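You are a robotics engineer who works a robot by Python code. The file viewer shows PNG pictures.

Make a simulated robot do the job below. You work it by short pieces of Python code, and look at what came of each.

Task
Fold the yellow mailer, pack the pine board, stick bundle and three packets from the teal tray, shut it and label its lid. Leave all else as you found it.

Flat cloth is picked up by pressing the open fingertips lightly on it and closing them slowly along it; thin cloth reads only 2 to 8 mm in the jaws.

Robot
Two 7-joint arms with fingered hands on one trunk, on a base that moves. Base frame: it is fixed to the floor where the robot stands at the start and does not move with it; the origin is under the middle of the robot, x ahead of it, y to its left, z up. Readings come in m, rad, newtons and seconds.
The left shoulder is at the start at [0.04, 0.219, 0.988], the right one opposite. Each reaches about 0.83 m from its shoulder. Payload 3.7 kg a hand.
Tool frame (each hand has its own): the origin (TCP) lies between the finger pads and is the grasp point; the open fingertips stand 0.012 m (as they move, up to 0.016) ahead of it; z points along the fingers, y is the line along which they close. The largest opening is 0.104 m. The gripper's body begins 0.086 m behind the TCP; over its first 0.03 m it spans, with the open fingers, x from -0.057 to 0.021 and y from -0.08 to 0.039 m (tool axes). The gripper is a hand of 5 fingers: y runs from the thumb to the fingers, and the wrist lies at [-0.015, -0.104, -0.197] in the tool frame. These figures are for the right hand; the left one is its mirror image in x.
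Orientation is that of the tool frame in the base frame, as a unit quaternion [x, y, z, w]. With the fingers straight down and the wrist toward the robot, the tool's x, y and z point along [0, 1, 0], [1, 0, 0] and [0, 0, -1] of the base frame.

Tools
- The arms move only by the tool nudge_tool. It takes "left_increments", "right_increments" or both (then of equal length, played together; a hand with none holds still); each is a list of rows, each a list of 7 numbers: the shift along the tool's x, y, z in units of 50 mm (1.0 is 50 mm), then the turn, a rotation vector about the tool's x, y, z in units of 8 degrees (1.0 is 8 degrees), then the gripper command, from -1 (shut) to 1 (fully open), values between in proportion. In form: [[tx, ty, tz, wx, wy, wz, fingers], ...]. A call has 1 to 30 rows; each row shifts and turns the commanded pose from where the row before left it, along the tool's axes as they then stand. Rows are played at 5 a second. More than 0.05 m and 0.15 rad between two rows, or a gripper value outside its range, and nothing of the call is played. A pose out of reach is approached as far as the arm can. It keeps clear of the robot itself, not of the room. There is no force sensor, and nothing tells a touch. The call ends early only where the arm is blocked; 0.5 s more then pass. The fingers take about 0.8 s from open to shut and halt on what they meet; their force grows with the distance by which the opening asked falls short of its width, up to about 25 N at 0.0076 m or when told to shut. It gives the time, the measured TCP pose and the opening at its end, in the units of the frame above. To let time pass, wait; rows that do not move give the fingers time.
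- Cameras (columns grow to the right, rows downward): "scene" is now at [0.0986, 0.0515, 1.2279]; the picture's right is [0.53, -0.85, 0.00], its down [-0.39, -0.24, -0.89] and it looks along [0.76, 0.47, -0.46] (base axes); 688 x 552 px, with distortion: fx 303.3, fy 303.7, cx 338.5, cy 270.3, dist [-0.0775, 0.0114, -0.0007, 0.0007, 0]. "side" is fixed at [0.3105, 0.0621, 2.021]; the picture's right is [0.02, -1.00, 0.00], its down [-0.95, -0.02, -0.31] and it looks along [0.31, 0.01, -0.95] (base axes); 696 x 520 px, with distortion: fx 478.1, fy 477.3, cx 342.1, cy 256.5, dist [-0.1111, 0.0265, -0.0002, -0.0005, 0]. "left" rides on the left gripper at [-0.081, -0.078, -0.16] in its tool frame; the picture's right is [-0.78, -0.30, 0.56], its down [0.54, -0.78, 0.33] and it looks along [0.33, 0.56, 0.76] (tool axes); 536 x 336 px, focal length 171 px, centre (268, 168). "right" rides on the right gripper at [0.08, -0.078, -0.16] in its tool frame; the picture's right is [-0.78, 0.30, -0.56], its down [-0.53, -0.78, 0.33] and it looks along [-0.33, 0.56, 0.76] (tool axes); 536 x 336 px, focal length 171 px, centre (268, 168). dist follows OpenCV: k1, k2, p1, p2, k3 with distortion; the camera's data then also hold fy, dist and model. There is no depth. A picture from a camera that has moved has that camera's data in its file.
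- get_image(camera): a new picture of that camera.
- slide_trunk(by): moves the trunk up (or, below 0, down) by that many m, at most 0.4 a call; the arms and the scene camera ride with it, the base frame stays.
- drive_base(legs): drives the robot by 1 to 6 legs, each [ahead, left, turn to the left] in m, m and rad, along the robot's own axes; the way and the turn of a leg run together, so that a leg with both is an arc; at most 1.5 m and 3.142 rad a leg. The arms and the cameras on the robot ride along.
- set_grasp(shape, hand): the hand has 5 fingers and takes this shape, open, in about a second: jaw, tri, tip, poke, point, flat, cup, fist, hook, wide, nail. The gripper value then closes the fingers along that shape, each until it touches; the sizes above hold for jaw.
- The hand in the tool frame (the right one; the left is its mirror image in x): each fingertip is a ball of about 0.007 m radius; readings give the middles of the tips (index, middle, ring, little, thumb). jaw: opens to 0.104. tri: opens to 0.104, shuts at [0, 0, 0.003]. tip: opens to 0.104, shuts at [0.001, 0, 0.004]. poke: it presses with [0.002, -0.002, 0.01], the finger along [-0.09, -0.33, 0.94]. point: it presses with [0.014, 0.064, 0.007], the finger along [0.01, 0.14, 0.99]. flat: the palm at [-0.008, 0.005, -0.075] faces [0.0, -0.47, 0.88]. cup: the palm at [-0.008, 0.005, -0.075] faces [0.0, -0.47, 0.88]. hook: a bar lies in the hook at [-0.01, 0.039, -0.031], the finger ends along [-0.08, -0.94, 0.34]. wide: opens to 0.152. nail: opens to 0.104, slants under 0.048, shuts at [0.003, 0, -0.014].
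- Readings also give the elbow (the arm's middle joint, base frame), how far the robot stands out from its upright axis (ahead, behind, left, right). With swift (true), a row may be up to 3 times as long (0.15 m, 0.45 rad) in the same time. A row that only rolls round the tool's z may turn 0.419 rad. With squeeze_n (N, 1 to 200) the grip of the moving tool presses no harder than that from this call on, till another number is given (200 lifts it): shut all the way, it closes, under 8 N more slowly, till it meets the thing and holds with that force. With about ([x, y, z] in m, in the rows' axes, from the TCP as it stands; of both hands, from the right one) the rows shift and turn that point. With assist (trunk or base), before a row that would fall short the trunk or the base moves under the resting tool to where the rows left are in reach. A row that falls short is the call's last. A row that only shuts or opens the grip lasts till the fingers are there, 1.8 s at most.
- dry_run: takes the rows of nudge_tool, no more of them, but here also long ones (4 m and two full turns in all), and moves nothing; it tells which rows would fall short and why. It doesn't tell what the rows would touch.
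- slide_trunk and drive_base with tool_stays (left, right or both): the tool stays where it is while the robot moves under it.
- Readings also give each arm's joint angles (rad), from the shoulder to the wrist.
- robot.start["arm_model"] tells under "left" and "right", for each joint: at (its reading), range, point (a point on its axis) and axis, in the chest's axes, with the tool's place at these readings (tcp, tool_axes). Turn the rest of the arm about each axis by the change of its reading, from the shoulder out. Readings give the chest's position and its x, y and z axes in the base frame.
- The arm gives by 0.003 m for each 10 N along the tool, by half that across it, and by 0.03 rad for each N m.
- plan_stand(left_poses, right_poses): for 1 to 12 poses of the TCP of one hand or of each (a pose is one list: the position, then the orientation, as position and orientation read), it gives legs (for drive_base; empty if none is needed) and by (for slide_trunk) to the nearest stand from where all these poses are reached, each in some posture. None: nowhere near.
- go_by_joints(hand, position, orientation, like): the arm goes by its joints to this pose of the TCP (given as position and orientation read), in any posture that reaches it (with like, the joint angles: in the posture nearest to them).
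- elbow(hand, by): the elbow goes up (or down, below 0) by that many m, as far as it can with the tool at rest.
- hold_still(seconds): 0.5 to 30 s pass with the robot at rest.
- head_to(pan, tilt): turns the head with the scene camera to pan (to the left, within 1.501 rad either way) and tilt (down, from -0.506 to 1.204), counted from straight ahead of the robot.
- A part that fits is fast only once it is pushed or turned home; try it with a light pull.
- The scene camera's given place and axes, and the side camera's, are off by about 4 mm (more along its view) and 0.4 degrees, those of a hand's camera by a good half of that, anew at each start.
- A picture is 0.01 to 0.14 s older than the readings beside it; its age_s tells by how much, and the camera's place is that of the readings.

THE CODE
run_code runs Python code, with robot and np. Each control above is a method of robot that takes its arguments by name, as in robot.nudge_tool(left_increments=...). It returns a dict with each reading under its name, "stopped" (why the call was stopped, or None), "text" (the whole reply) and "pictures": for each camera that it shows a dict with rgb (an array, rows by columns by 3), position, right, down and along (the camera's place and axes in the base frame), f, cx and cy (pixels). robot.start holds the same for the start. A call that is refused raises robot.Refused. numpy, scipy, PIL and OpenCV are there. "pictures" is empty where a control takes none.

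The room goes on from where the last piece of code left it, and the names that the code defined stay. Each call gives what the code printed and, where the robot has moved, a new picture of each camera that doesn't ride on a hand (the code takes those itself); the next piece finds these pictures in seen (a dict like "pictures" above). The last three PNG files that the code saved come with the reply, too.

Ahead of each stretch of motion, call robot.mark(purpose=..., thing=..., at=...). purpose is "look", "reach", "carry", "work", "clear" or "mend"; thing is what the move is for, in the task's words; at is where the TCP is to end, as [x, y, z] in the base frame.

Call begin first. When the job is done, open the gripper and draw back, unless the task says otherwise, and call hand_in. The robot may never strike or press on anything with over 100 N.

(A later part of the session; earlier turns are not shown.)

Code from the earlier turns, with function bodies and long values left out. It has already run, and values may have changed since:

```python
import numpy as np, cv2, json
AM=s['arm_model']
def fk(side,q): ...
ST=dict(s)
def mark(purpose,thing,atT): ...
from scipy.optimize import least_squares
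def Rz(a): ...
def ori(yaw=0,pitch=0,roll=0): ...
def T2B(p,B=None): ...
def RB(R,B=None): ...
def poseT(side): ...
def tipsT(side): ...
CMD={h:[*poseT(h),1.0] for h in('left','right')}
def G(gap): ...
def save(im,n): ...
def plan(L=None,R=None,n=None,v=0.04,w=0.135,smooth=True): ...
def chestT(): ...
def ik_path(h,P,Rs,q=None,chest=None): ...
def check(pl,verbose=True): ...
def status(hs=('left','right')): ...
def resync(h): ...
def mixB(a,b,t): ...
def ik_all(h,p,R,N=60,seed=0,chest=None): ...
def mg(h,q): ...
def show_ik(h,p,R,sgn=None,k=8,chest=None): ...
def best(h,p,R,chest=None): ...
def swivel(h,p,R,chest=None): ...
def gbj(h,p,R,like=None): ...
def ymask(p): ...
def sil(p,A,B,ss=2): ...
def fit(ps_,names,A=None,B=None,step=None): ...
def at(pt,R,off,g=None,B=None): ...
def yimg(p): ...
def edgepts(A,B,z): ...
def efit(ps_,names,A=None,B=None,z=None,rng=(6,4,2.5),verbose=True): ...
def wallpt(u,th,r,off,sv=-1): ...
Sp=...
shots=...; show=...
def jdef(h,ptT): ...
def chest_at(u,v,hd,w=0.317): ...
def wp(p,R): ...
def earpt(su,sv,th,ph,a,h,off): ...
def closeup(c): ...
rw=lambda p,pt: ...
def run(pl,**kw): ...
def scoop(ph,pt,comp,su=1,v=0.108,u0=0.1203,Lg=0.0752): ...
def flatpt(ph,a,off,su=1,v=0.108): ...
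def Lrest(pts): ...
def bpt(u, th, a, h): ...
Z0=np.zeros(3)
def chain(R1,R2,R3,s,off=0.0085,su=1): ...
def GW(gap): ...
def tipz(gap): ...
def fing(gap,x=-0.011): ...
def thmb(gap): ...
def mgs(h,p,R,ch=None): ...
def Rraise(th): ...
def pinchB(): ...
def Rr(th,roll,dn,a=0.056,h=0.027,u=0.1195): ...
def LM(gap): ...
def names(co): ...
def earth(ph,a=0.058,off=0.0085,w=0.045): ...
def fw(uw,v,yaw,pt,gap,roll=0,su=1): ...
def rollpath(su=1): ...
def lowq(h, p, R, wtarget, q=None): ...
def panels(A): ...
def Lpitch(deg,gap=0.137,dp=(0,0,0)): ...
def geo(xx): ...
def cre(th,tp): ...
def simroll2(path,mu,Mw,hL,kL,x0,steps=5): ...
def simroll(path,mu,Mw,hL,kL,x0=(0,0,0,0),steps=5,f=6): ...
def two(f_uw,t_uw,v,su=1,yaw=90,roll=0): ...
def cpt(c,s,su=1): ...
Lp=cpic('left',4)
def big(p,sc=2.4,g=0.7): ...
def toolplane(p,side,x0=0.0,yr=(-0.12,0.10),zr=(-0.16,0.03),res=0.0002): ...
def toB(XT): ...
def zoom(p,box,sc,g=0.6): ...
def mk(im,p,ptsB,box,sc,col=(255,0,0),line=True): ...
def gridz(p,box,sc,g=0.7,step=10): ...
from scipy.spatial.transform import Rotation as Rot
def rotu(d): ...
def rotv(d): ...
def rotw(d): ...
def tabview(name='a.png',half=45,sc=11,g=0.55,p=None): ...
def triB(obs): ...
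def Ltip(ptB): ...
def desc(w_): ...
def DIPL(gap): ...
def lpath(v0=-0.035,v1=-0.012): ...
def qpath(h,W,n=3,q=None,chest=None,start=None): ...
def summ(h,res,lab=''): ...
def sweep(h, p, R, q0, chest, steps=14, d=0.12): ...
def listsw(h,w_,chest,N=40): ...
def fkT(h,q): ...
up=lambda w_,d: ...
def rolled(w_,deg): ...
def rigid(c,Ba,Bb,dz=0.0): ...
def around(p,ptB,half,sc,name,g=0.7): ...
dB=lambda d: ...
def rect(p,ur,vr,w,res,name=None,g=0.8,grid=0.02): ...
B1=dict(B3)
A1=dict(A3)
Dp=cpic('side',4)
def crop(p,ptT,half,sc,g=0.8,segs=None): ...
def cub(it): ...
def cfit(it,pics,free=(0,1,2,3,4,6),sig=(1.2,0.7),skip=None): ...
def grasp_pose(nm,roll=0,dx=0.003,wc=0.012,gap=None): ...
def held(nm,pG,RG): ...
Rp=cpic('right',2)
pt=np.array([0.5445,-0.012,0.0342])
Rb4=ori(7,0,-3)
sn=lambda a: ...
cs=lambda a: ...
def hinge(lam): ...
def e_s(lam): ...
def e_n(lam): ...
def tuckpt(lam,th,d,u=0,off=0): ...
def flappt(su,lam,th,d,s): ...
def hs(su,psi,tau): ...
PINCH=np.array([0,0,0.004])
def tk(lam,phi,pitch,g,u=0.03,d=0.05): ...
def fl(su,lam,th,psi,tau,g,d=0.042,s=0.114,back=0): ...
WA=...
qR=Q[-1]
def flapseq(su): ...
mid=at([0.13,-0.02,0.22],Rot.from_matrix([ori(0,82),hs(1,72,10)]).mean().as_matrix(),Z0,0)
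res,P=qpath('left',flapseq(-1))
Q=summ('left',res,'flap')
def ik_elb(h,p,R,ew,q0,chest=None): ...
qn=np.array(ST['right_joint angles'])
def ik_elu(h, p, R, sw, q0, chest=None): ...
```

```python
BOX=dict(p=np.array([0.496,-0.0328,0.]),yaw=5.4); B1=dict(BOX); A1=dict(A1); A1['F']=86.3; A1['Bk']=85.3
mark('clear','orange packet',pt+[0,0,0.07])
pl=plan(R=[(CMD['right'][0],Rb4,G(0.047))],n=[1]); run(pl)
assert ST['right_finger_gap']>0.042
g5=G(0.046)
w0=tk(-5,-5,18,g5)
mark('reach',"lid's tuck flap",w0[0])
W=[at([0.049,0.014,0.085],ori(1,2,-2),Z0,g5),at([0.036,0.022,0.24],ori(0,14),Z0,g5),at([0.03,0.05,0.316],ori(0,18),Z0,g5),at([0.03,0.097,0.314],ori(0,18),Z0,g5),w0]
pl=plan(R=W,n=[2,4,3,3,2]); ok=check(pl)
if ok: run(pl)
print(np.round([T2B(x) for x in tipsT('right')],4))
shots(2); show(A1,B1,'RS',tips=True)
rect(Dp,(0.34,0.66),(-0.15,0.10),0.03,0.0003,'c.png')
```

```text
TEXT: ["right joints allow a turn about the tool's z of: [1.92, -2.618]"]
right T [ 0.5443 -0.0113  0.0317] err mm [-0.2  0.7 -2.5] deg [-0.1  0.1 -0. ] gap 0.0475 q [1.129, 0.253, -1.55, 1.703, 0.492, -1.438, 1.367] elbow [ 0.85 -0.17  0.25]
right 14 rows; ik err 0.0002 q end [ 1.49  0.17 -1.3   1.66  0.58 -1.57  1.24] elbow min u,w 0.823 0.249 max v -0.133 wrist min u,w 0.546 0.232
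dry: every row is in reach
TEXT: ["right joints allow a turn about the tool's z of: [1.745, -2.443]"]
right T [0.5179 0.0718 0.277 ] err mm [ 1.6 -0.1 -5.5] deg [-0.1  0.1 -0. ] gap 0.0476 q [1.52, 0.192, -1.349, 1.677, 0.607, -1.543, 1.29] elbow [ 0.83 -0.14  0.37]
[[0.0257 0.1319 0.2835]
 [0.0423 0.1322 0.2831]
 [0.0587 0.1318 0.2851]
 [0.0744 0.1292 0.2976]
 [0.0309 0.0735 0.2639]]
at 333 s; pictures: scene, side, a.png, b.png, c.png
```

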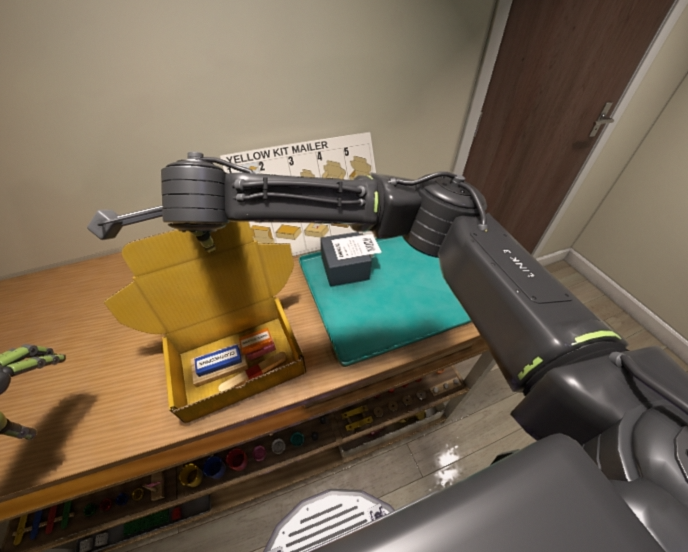

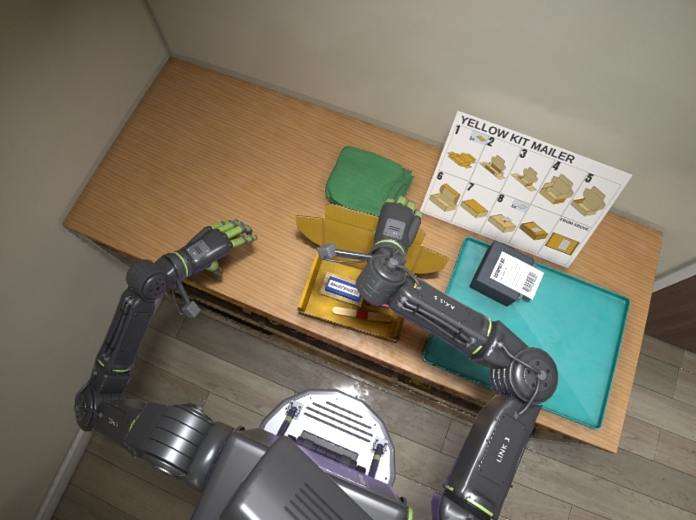

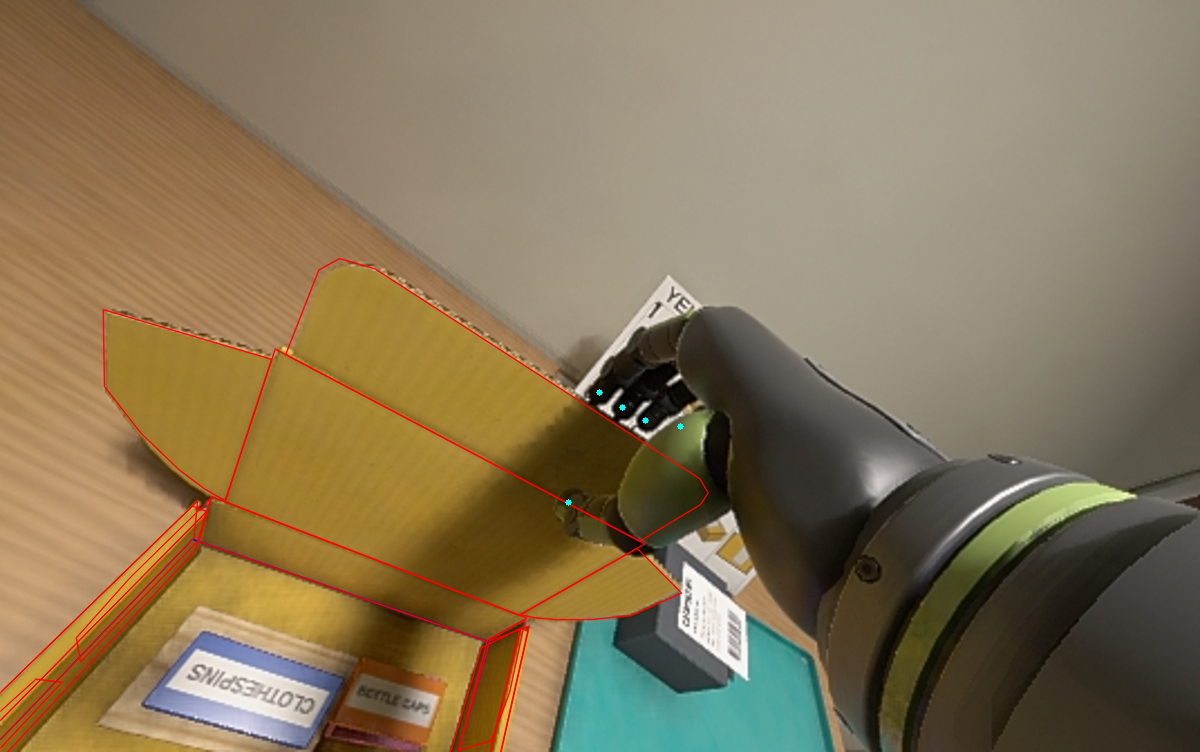

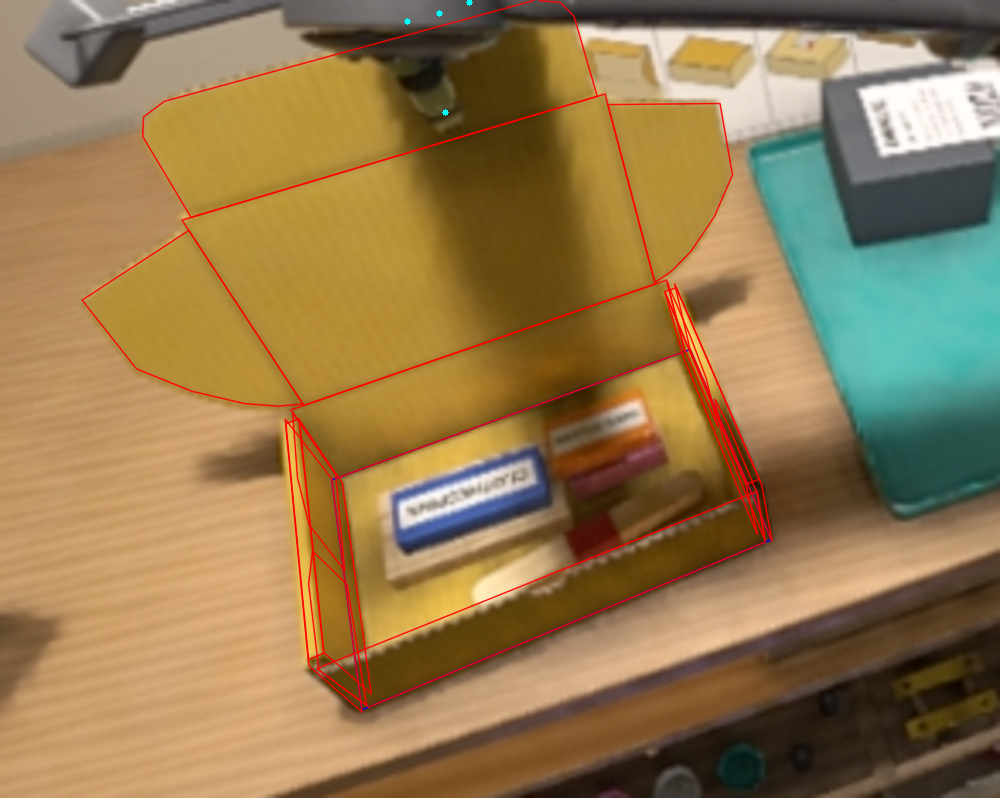

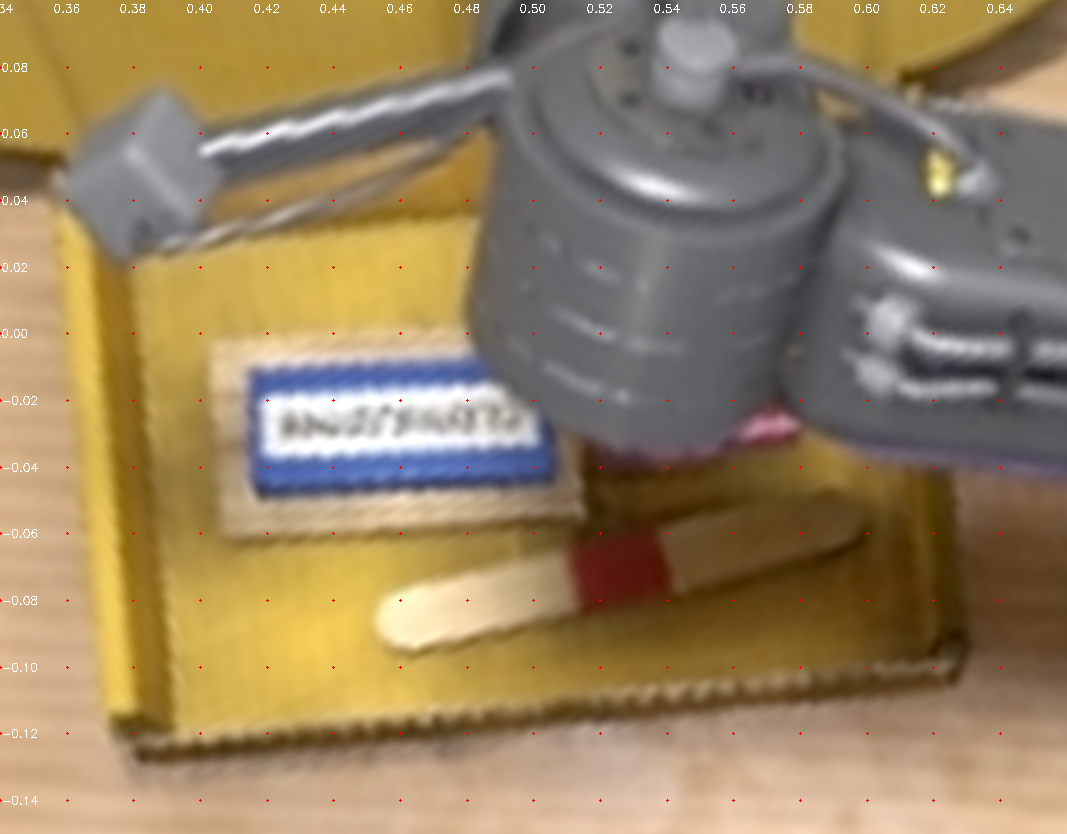

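```python
we=tk(-2,115,82,-1,d=0.045)
mark('work',"lid's tuck flap",we[0])
pl=plan(R=[(CMD['right'][0],CMD['right'][1],-1)],n=[1]); run(pl,squeeze_n=5)
print(ST['right_fingertips'])
W=[tk(-5+3*(ph+5)/120,ph,18+max(0,ph-10)*64/105,-1,d=d_) for ph,d_ in ((12,0.0475),(35,0.046),(62,0.045))]
pl=plan(R=W,n=[2,2,3]); ok=check(pl)
if ok and ST['right_finger_gap']<0.012: run(pl)
print(ST['right_fingertips'])
shots(2); A_=dict(A1); A_['Lid']=1.7; A_['Tk']=65; show(A_,B1,'RSL',tips=False)
```

```text
TEXT: ["right joints allow a turn about the tool's z of: [1.745, -2.443]"]
right T [0.5177 0.0717 0.2773] err mm [ 1.5 -0.2 -5.2] deg [-0.3  0.   0.2] gap 0.001 q [1.52, 0.192, -1.347, 1.677, 0.609, -1.541, 1.285] elbow [ 0.83 -0.14  0.37]
[[0.0057, 0.0035, 0.003], [-0.0121, 0.003, 0.0036], [-0.0275, 0.003, 0.0011], [-0.0429, 0.0063, -0.0119], [0.0001, -0.0127, 0.0035]]
right 7 rows; ik err 0.0002 q end [ 1.41  0.23 -1.71  2.03 -0.15 -1.72  1.67] elbow min u,w 0.829 0.331 max v -0.133 wrist min u,w 0.546 0.301
dry: every row is in reach
TEXT: ["right joints allow a turn about the tool's z of: [1.047, -2.094]"]
right T [0.523  0.0197 0.2595] err mm [ 2.  -1.8  6.5] deg [ 0.2 -0.1  0.3] gap 0.002 q [1.431, 0.237, -1.709, 2.046, -0.131, -1.721, 1.667] elbow [ 0.85 -0.14  0.34]
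[[0.0054, 0.0053, 0.0032], [-0.0108, 0.004, 0.0038], [-0.0276, 0.0038, 0.0011], [-0.0438, 0.0092, -0.011], [-0.0003, -0.0101, 0.0018]]
at 337 s; pictures: scene, side, a.png, b.png, c.png
```

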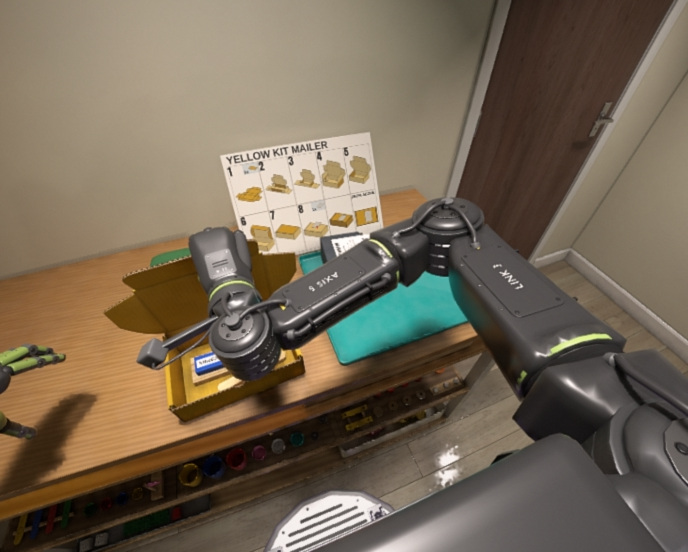

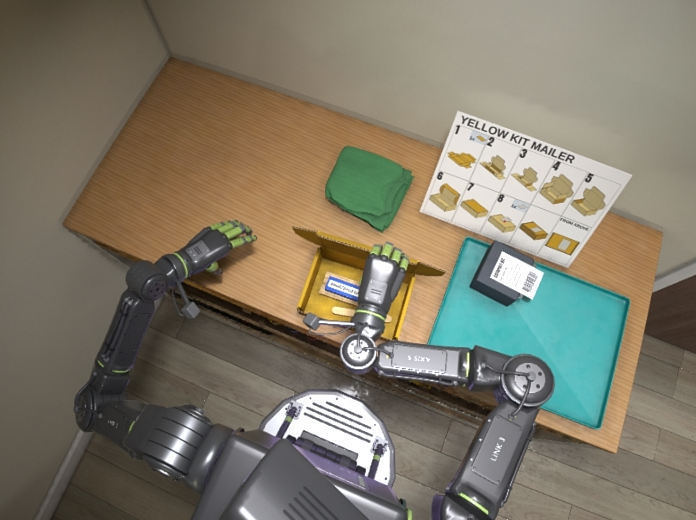

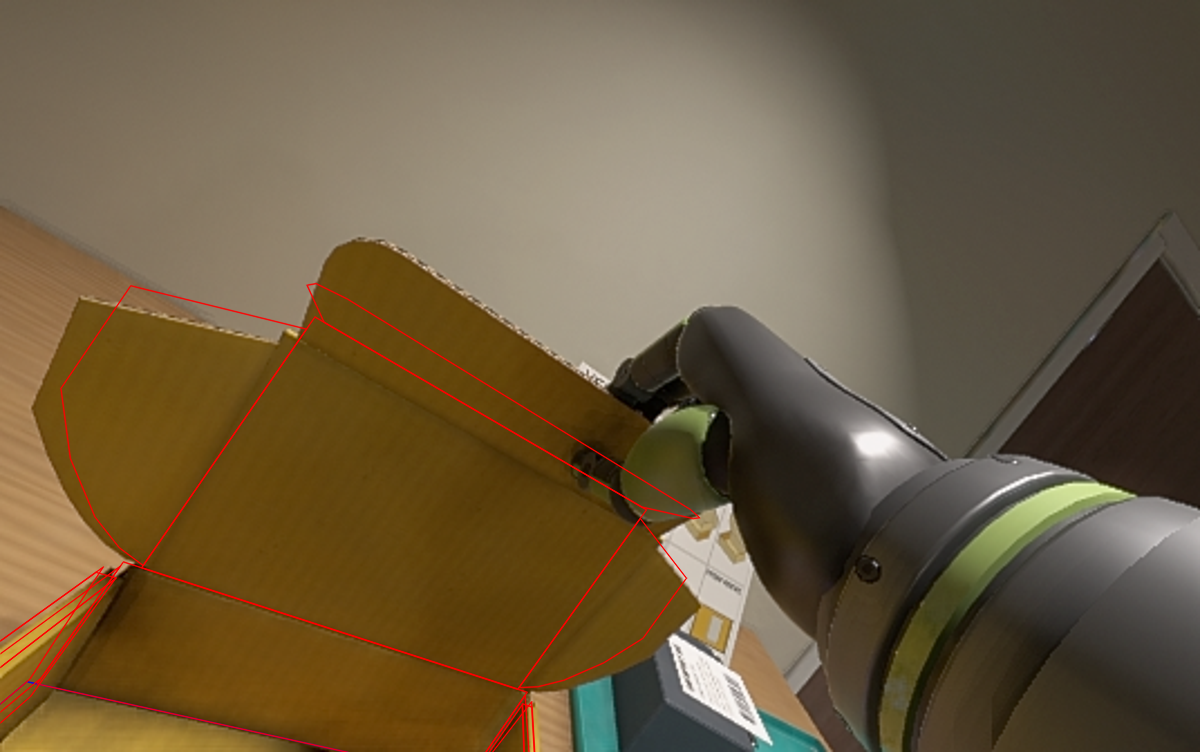

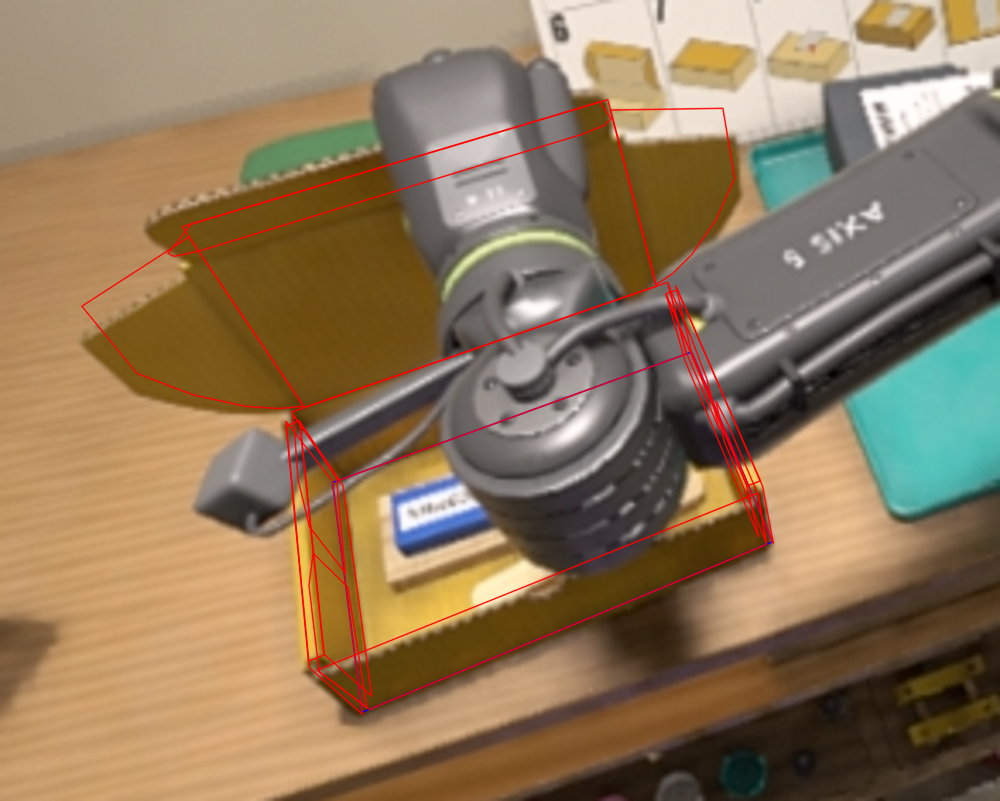

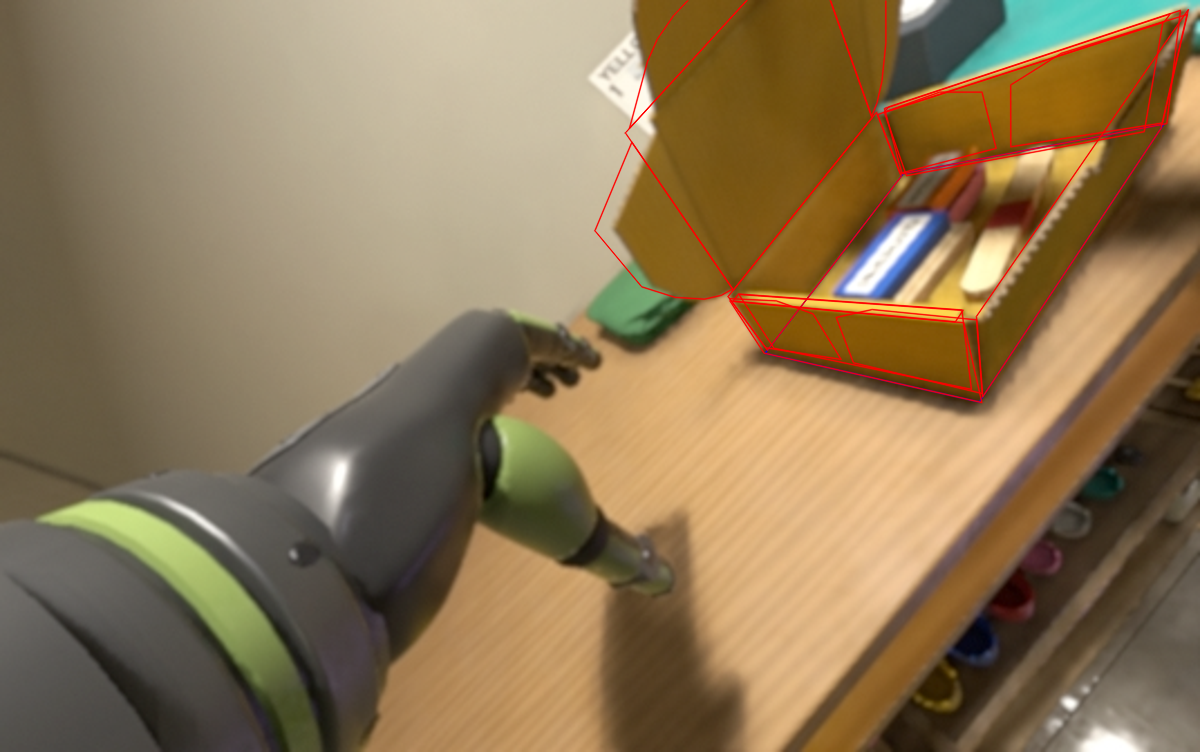

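```python
A_=dict(A1); A_['Lid']=12; A_['Tk']=28
A2,B2,z2=efit([Sp,Dp,Rp,Lp],['u','v','yaw','Lid','Tk'],A=A_,B=B1,rng=(8,5,3))
show(A2,B2,'RS',tips=True)
print(np.round([T2B(x) for x in tipsT('right')],4))
PN=panels(A2); print(np.round(PN['Tk'][[0,3,4]],4))
```

```text
efit [ 0.495  -0.0354  0.    ] 4.89 z 0.0015 {'Lid': 12.0, 'Tk': 23.4} n [329, 557, 162, 499] med 0.82
[[0.0264 0.0555 0.2615]
 [0.0426 0.0552 0.2601]
 [0.0594 0.0531 0.2618]
 [0.0756 0.0475 0.2737]
 [0.0322 0.0445 0.2506]]
[[-0.108   0.0657  0.2266]
 [ 0.102   0.0338  0.2804]
 [ 0.09    0.0312  0.2848]]
at 337 s; pictures: a.png, b.png
```

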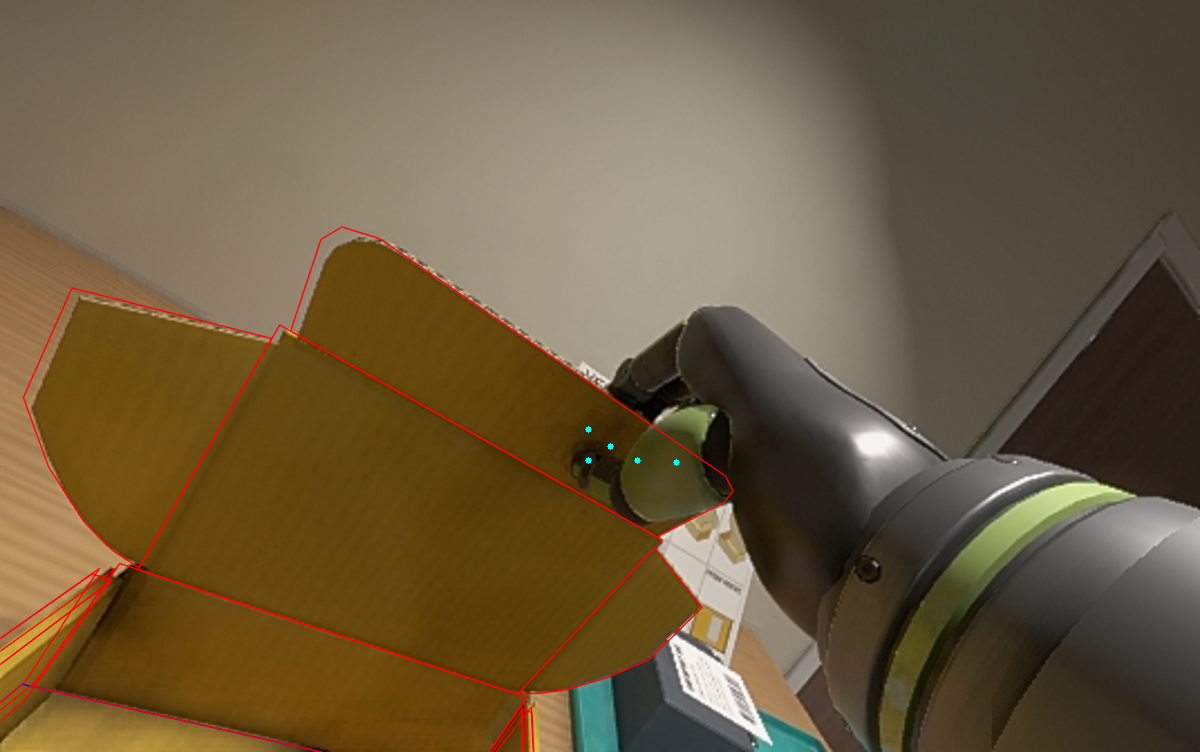

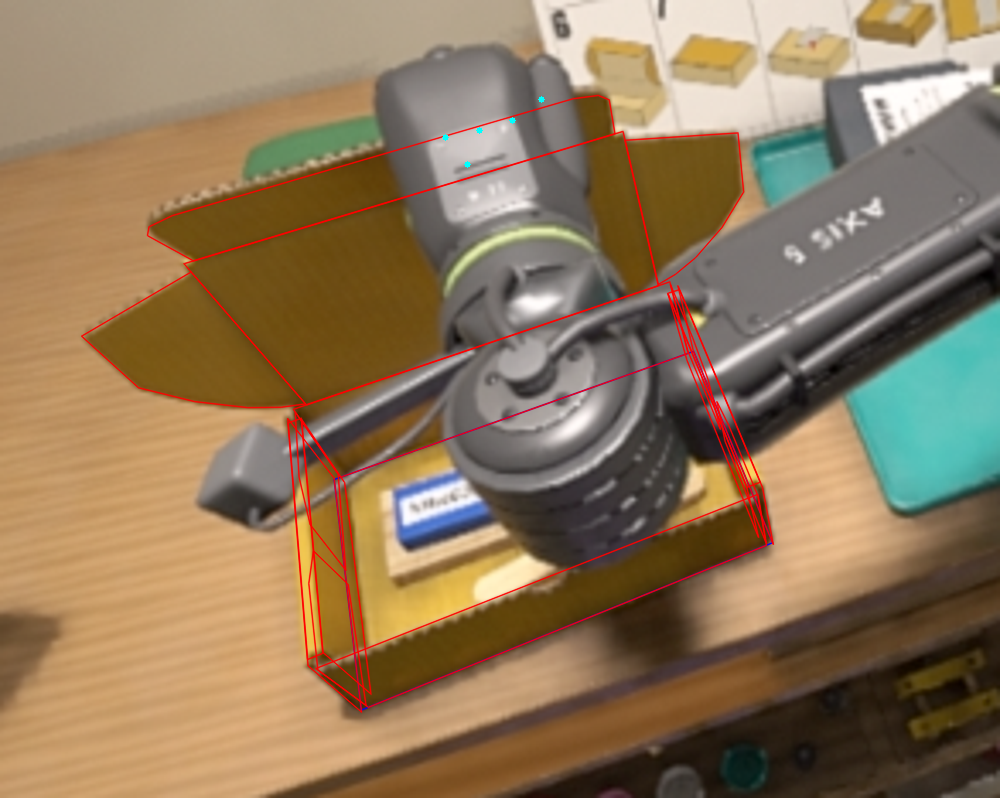

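```python
def off(w_,e): return (w_[0]-np.array(e),w_[1],w_[2])
eR=np.array([0.001,-0.001,0.006])
W=[(CMD['right'][0],CMD['right'][1],-1)]
pl=plan(R=W,n=[1]); run(pl,squeeze_n=15)
W=[off(tk(lam,ph,pi_,-1,d=0.033),eR) for lam,ph,pi_ in ((4,48,58),(1,68,68))]
pl=plan(R=W,n=[2,2]); ok=check(pl)
if ok: run(pl)
print(ST['right_fingertips']); print(np.round([T2B(x) for x in tipsT('right')],4))
shots(2); A_=dict(A1); A_['Lid']=7; A_['Tk']=60
A2,B2,z2=efit([Sp,Dp,Rp,Lp],['u','v','yaw','Lid','Tk'],A=A_,B=B1,rng=(8,5,3))
show(A2,B2,'RS',tips=True)
```

```text
TEXT: ["right joints allow a turn about the tool's z of: [1.047, -2.094]"]
right T [0.5221 0.0197 0.2581] err mm [ 1.1 -1.7  5.1] deg [ 0.1 -0.2  0.2] gap 0.0024 q [1.431, 0.237, -1.709, 2.046, -0.129, -1.719, 1.665] elbow [ 0.85 -0.14  0.34]
right 4 rows; ik err 0.0002 q end [ 1.35  0.18 -1.94  1.92 -0.57 -1.81  1.81] elbow min u,w 0.83 0.305 max v -0.142 wrist min u,w 0.556 0.214
dry: every row is in reach
TEXT: ["right joints allow a turn about the tool's z of: [1.396, -2.443]"]
right T [0.5217 0.0175 0.2417] err mm [ 1.4 -1.1  4.4] deg [ 0.5 -0.1  0.2] gap 0.001 q [1.265, 0.218, -1.845, 1.944, -0.653, -1.756, 1.721] elbow [ 0.84 -0.15  0.28]
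[[0.005, 0.0037, 0.0024], [-0.012, 0.0025, 0.0046], [-0.0278, 0.0031, 0.0008], [-0.0429, 0.0041, -0.0129], [0.0003, -0.009, 0.0019]]
[[0.0253 0.0513 0.2443]
 [0.0423 0.0529 0.2424]
 [0.0581 0.0497 0.2443]
 [0.0733 0.0373 0.2503]
 [0.0301 0.0462 0.2326]]
efit [ 0.4946 -0.0349  0.    ] 4.97 z 0.0015 {'Lid': 6.4, 'Tk': 74.2} n [325, 577, 78, 471] med 0.96
at 339 s; pictures: scene, side, a.png, b.png
```

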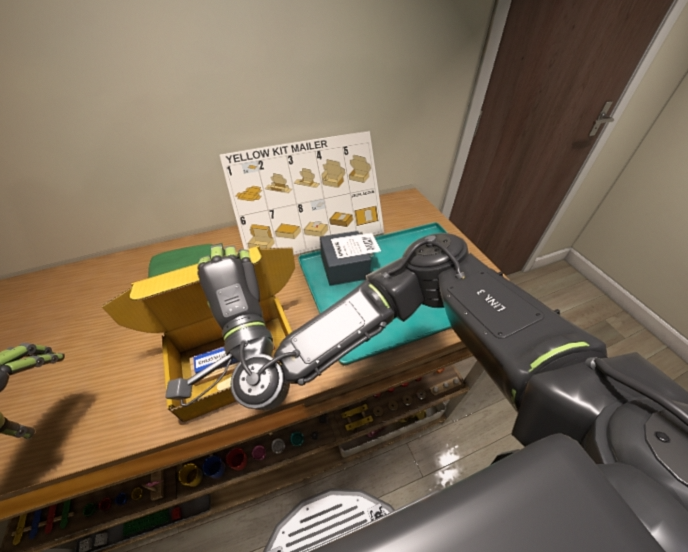

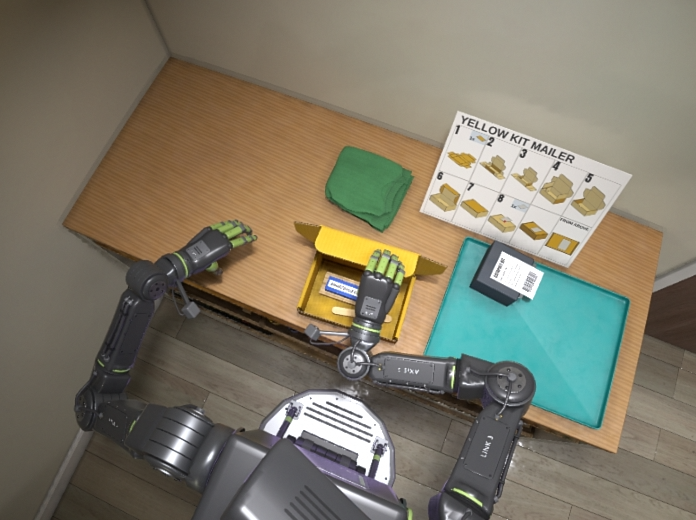

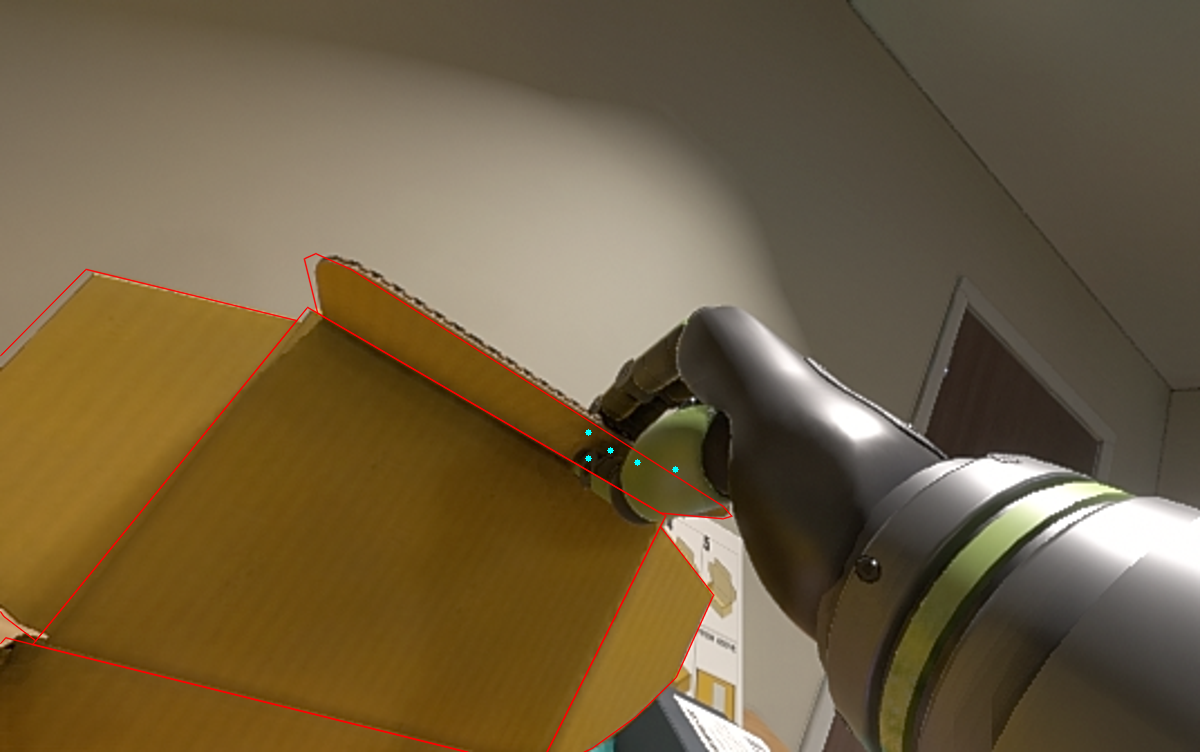

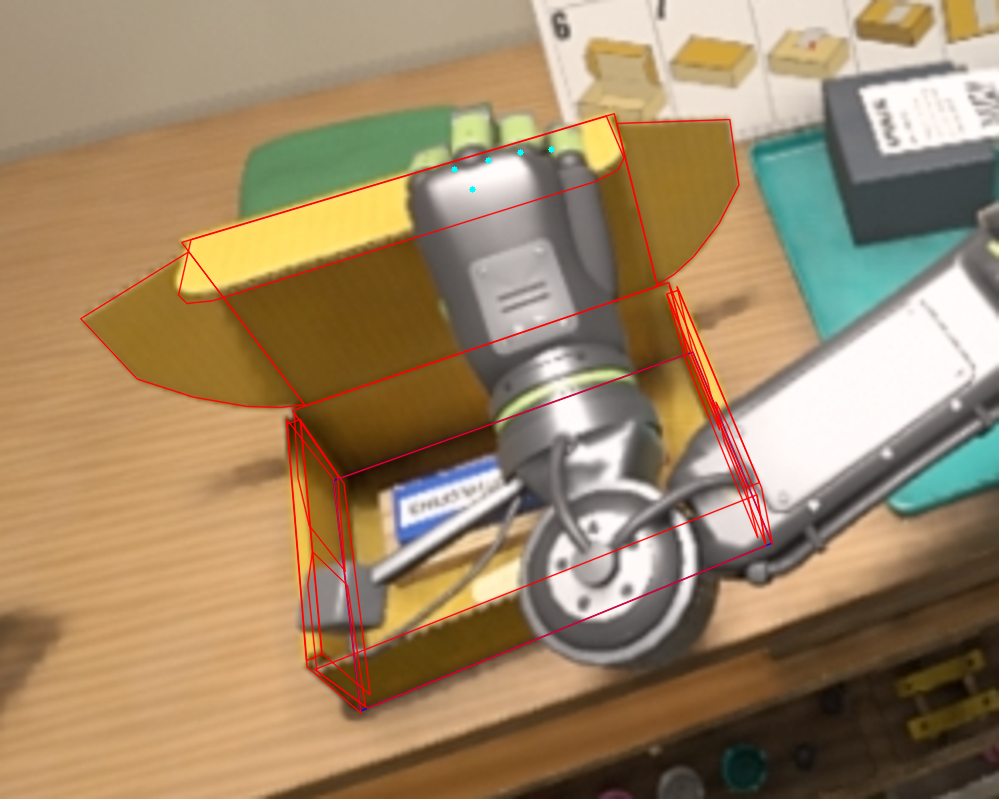

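```python
BOX=dict(p=np.array([0.495,-0.0345,0.]),yaw=5.05); B1=dict(BOX)
eR=np.array([0.0012,-0.001,0.004])
W=[off(tk(lam,ph,pi_,-1,d=0.033),eR) for lam,ph,pi_ in ((0.5,96,80),(0,116,91))]
pl=plan(R=W,n=[2,2]); ok=check(pl)
if ok: run(pl,squeeze_n=12)
print(ST['right_fingertips']); print(np.round([T2B(x) for x in tipsT('right')],4))
shots(2); A_=dict(A1); A_['Lid']=5; A_['Tk']=114
A2,B2,z2=efit([Sp,Dp,Rp,Lp],['u','v','yaw','Lid','Tk'],A=A_,B=B1,rng=(8,5,3))
show(A2,B2,'RS',tips=True)
```

```text
right 4 rows; ik err 0.0002 q end [ 1.13  0.12 -2.02  1.57 -1.1  -1.85  1.93] elbow min u,w 0.812 0.239 max v -0.152 wrist min u,w 0.551 0.103
dry: every row is in reach
TEXT: ["right joints allow a turn about the tool's z of: [1.745, -2.967]"]
right T [0.5213 0.0176 0.2181] err mm [ 2.1 -2.7  7.1] deg [ 1.3 -0.  -0.1] gap 0.0016 q [0.991, 0.182, -1.822, 1.585, -1.286, -1.695, 1.859] elbow [ 0.83 -0.19  0.21]
[[0.0062, 0.004, 0.0037], [-0.0118, 0.0055, 0.0032], [-0.0279, 0.0038, 0.0016], [-0.0429, 0.006, -0.0125], [-0.0001, -0.0097, 0.0023]]
[[0.0246 0.0531 0.2222]
 [0.0426 0.0525 0.2238]
 [0.0587 0.0509 0.222 ]
 [0.0736 0.0367 0.2237]
 [0.0309 0.0522 0.2085]]
efit [ 0.4938 -0.0351  0.    ] 4.74 z 0.0015 {'Lid': 5.5, 'Tk': 115.0} n [472, 581, 82, 428] med 0.94
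at 340 s; pictures: scene, side, a.png, b.png
```

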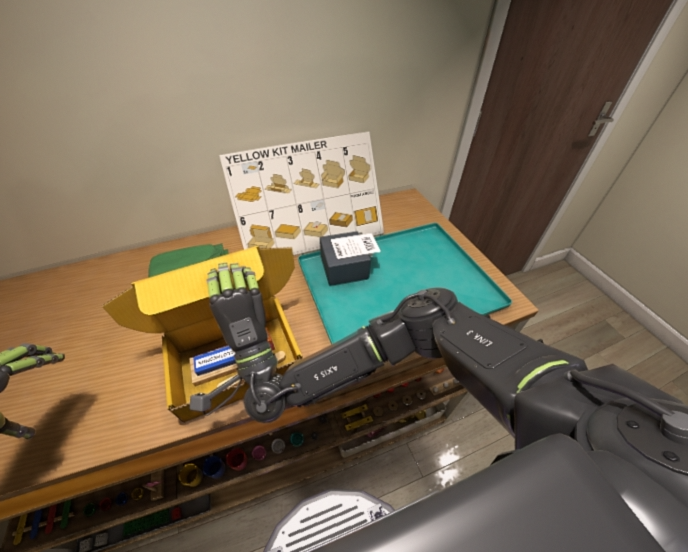

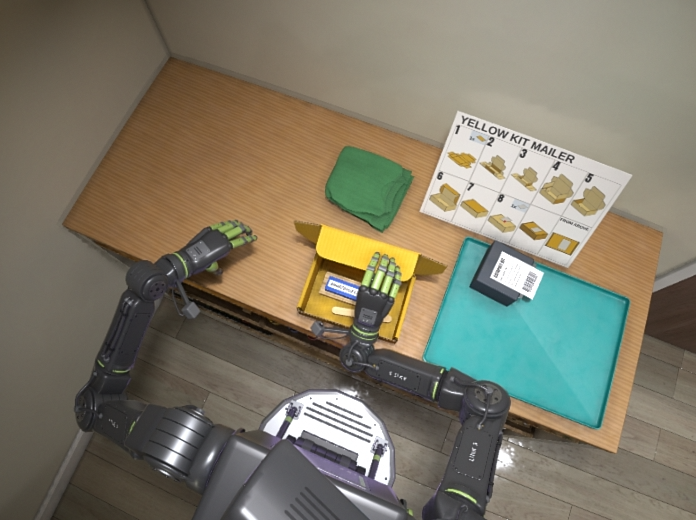

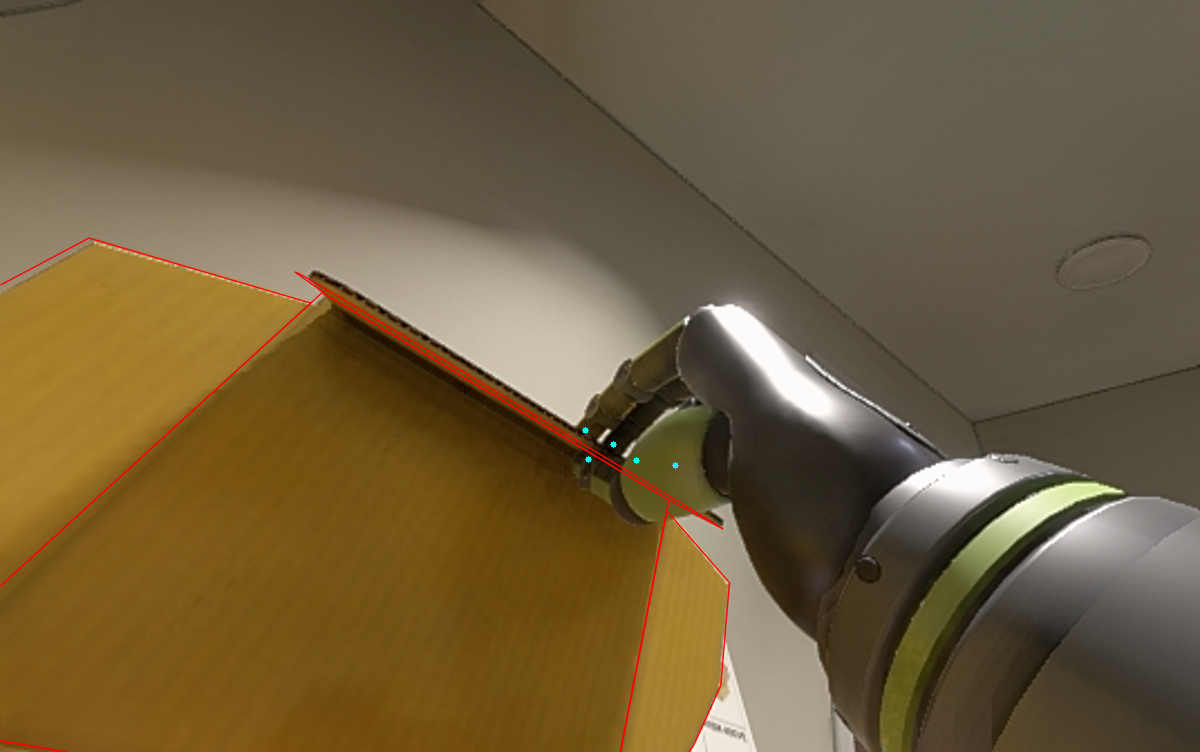

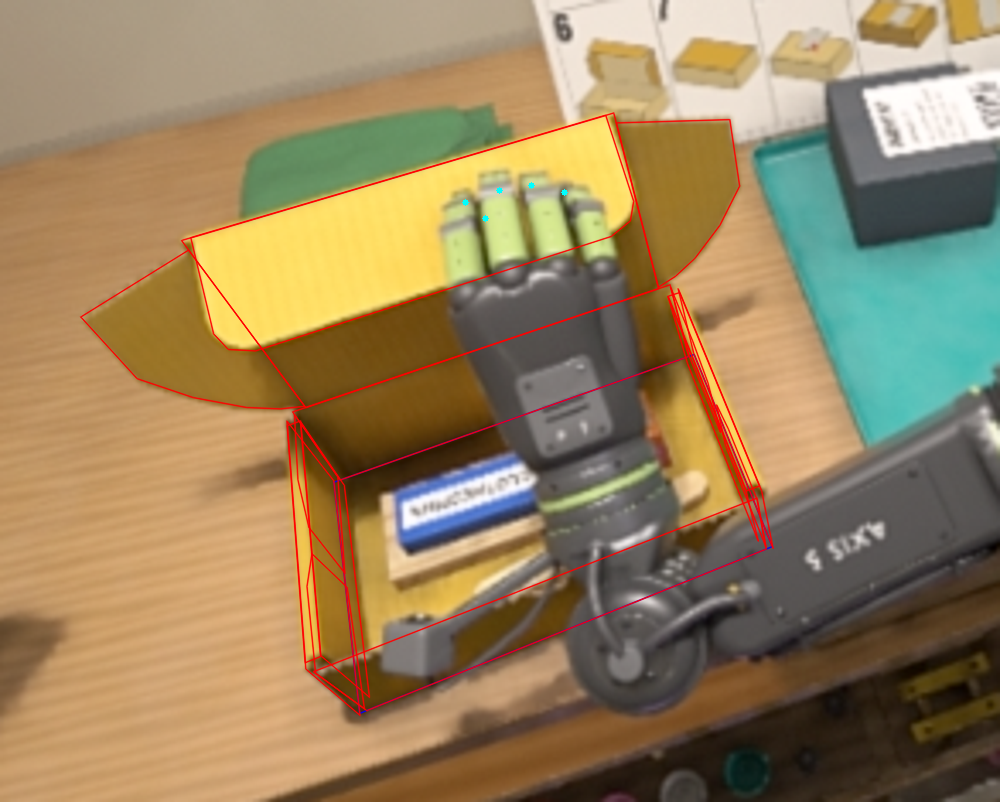

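```python
BOX=dict(p=np.array([0.4945,-0.0345,0.]),yaw=4.95); B1=dict(BOX)
w1=at([0.031,0.046,0.222],ori(0,88),Z0,G(0.035)); w2=at([0.04,-0.005,0.235],ori(0,84),Z0,G(0.045))
mark('clear',"lid's tuck flap",w2[0])
pl=plan(R=[w1,w2],n=[2,3]); ok=check(pl)
if ok: run(pl)
shots(2); A_=dict(A1); A_['Lid']=0; A_['Tk']=45
A2,B2,z2=efit([Sp,Dp,Rp,Lp],['u','v','yaw','Bk','Tk'],A=A_,B=B1,rng=(8,5,3))
show(A2,B2,'RS',tips=True)
```

```text
right 5 rows; ik err 0.0002 q end [ 0.97  0.25 -1.81  1.91 -1.21 -1.74  1.62] elbow min u,w 0.827 0.201 max v -0.189 wrist min u,w 0.551 0.103
dry: every row is in reach
TEXT: ["right joints allow a turn about the tool's z of: [1.571, -3.142]"]
right T [ 0.5359 -0.0378  0.2321] err mm [ 1.1 -1.8 -2.9] deg [-0.  -0.1  0.3] gap 0.0448 q [0.93, 0.274, -1.778, 1.925, -1.25, -1.705, 1.613] elbow [ 0.86 -0.21  0.19]
efit [ 0.4924 -0.0336  0.    ] 5.1 z 0.0015 {'Bk': 85.3, 'Tk': 57.2} n [504, 530, 45, 482] med 1.16
at 342 s; pictures: scene, side, a.png, b.png
```

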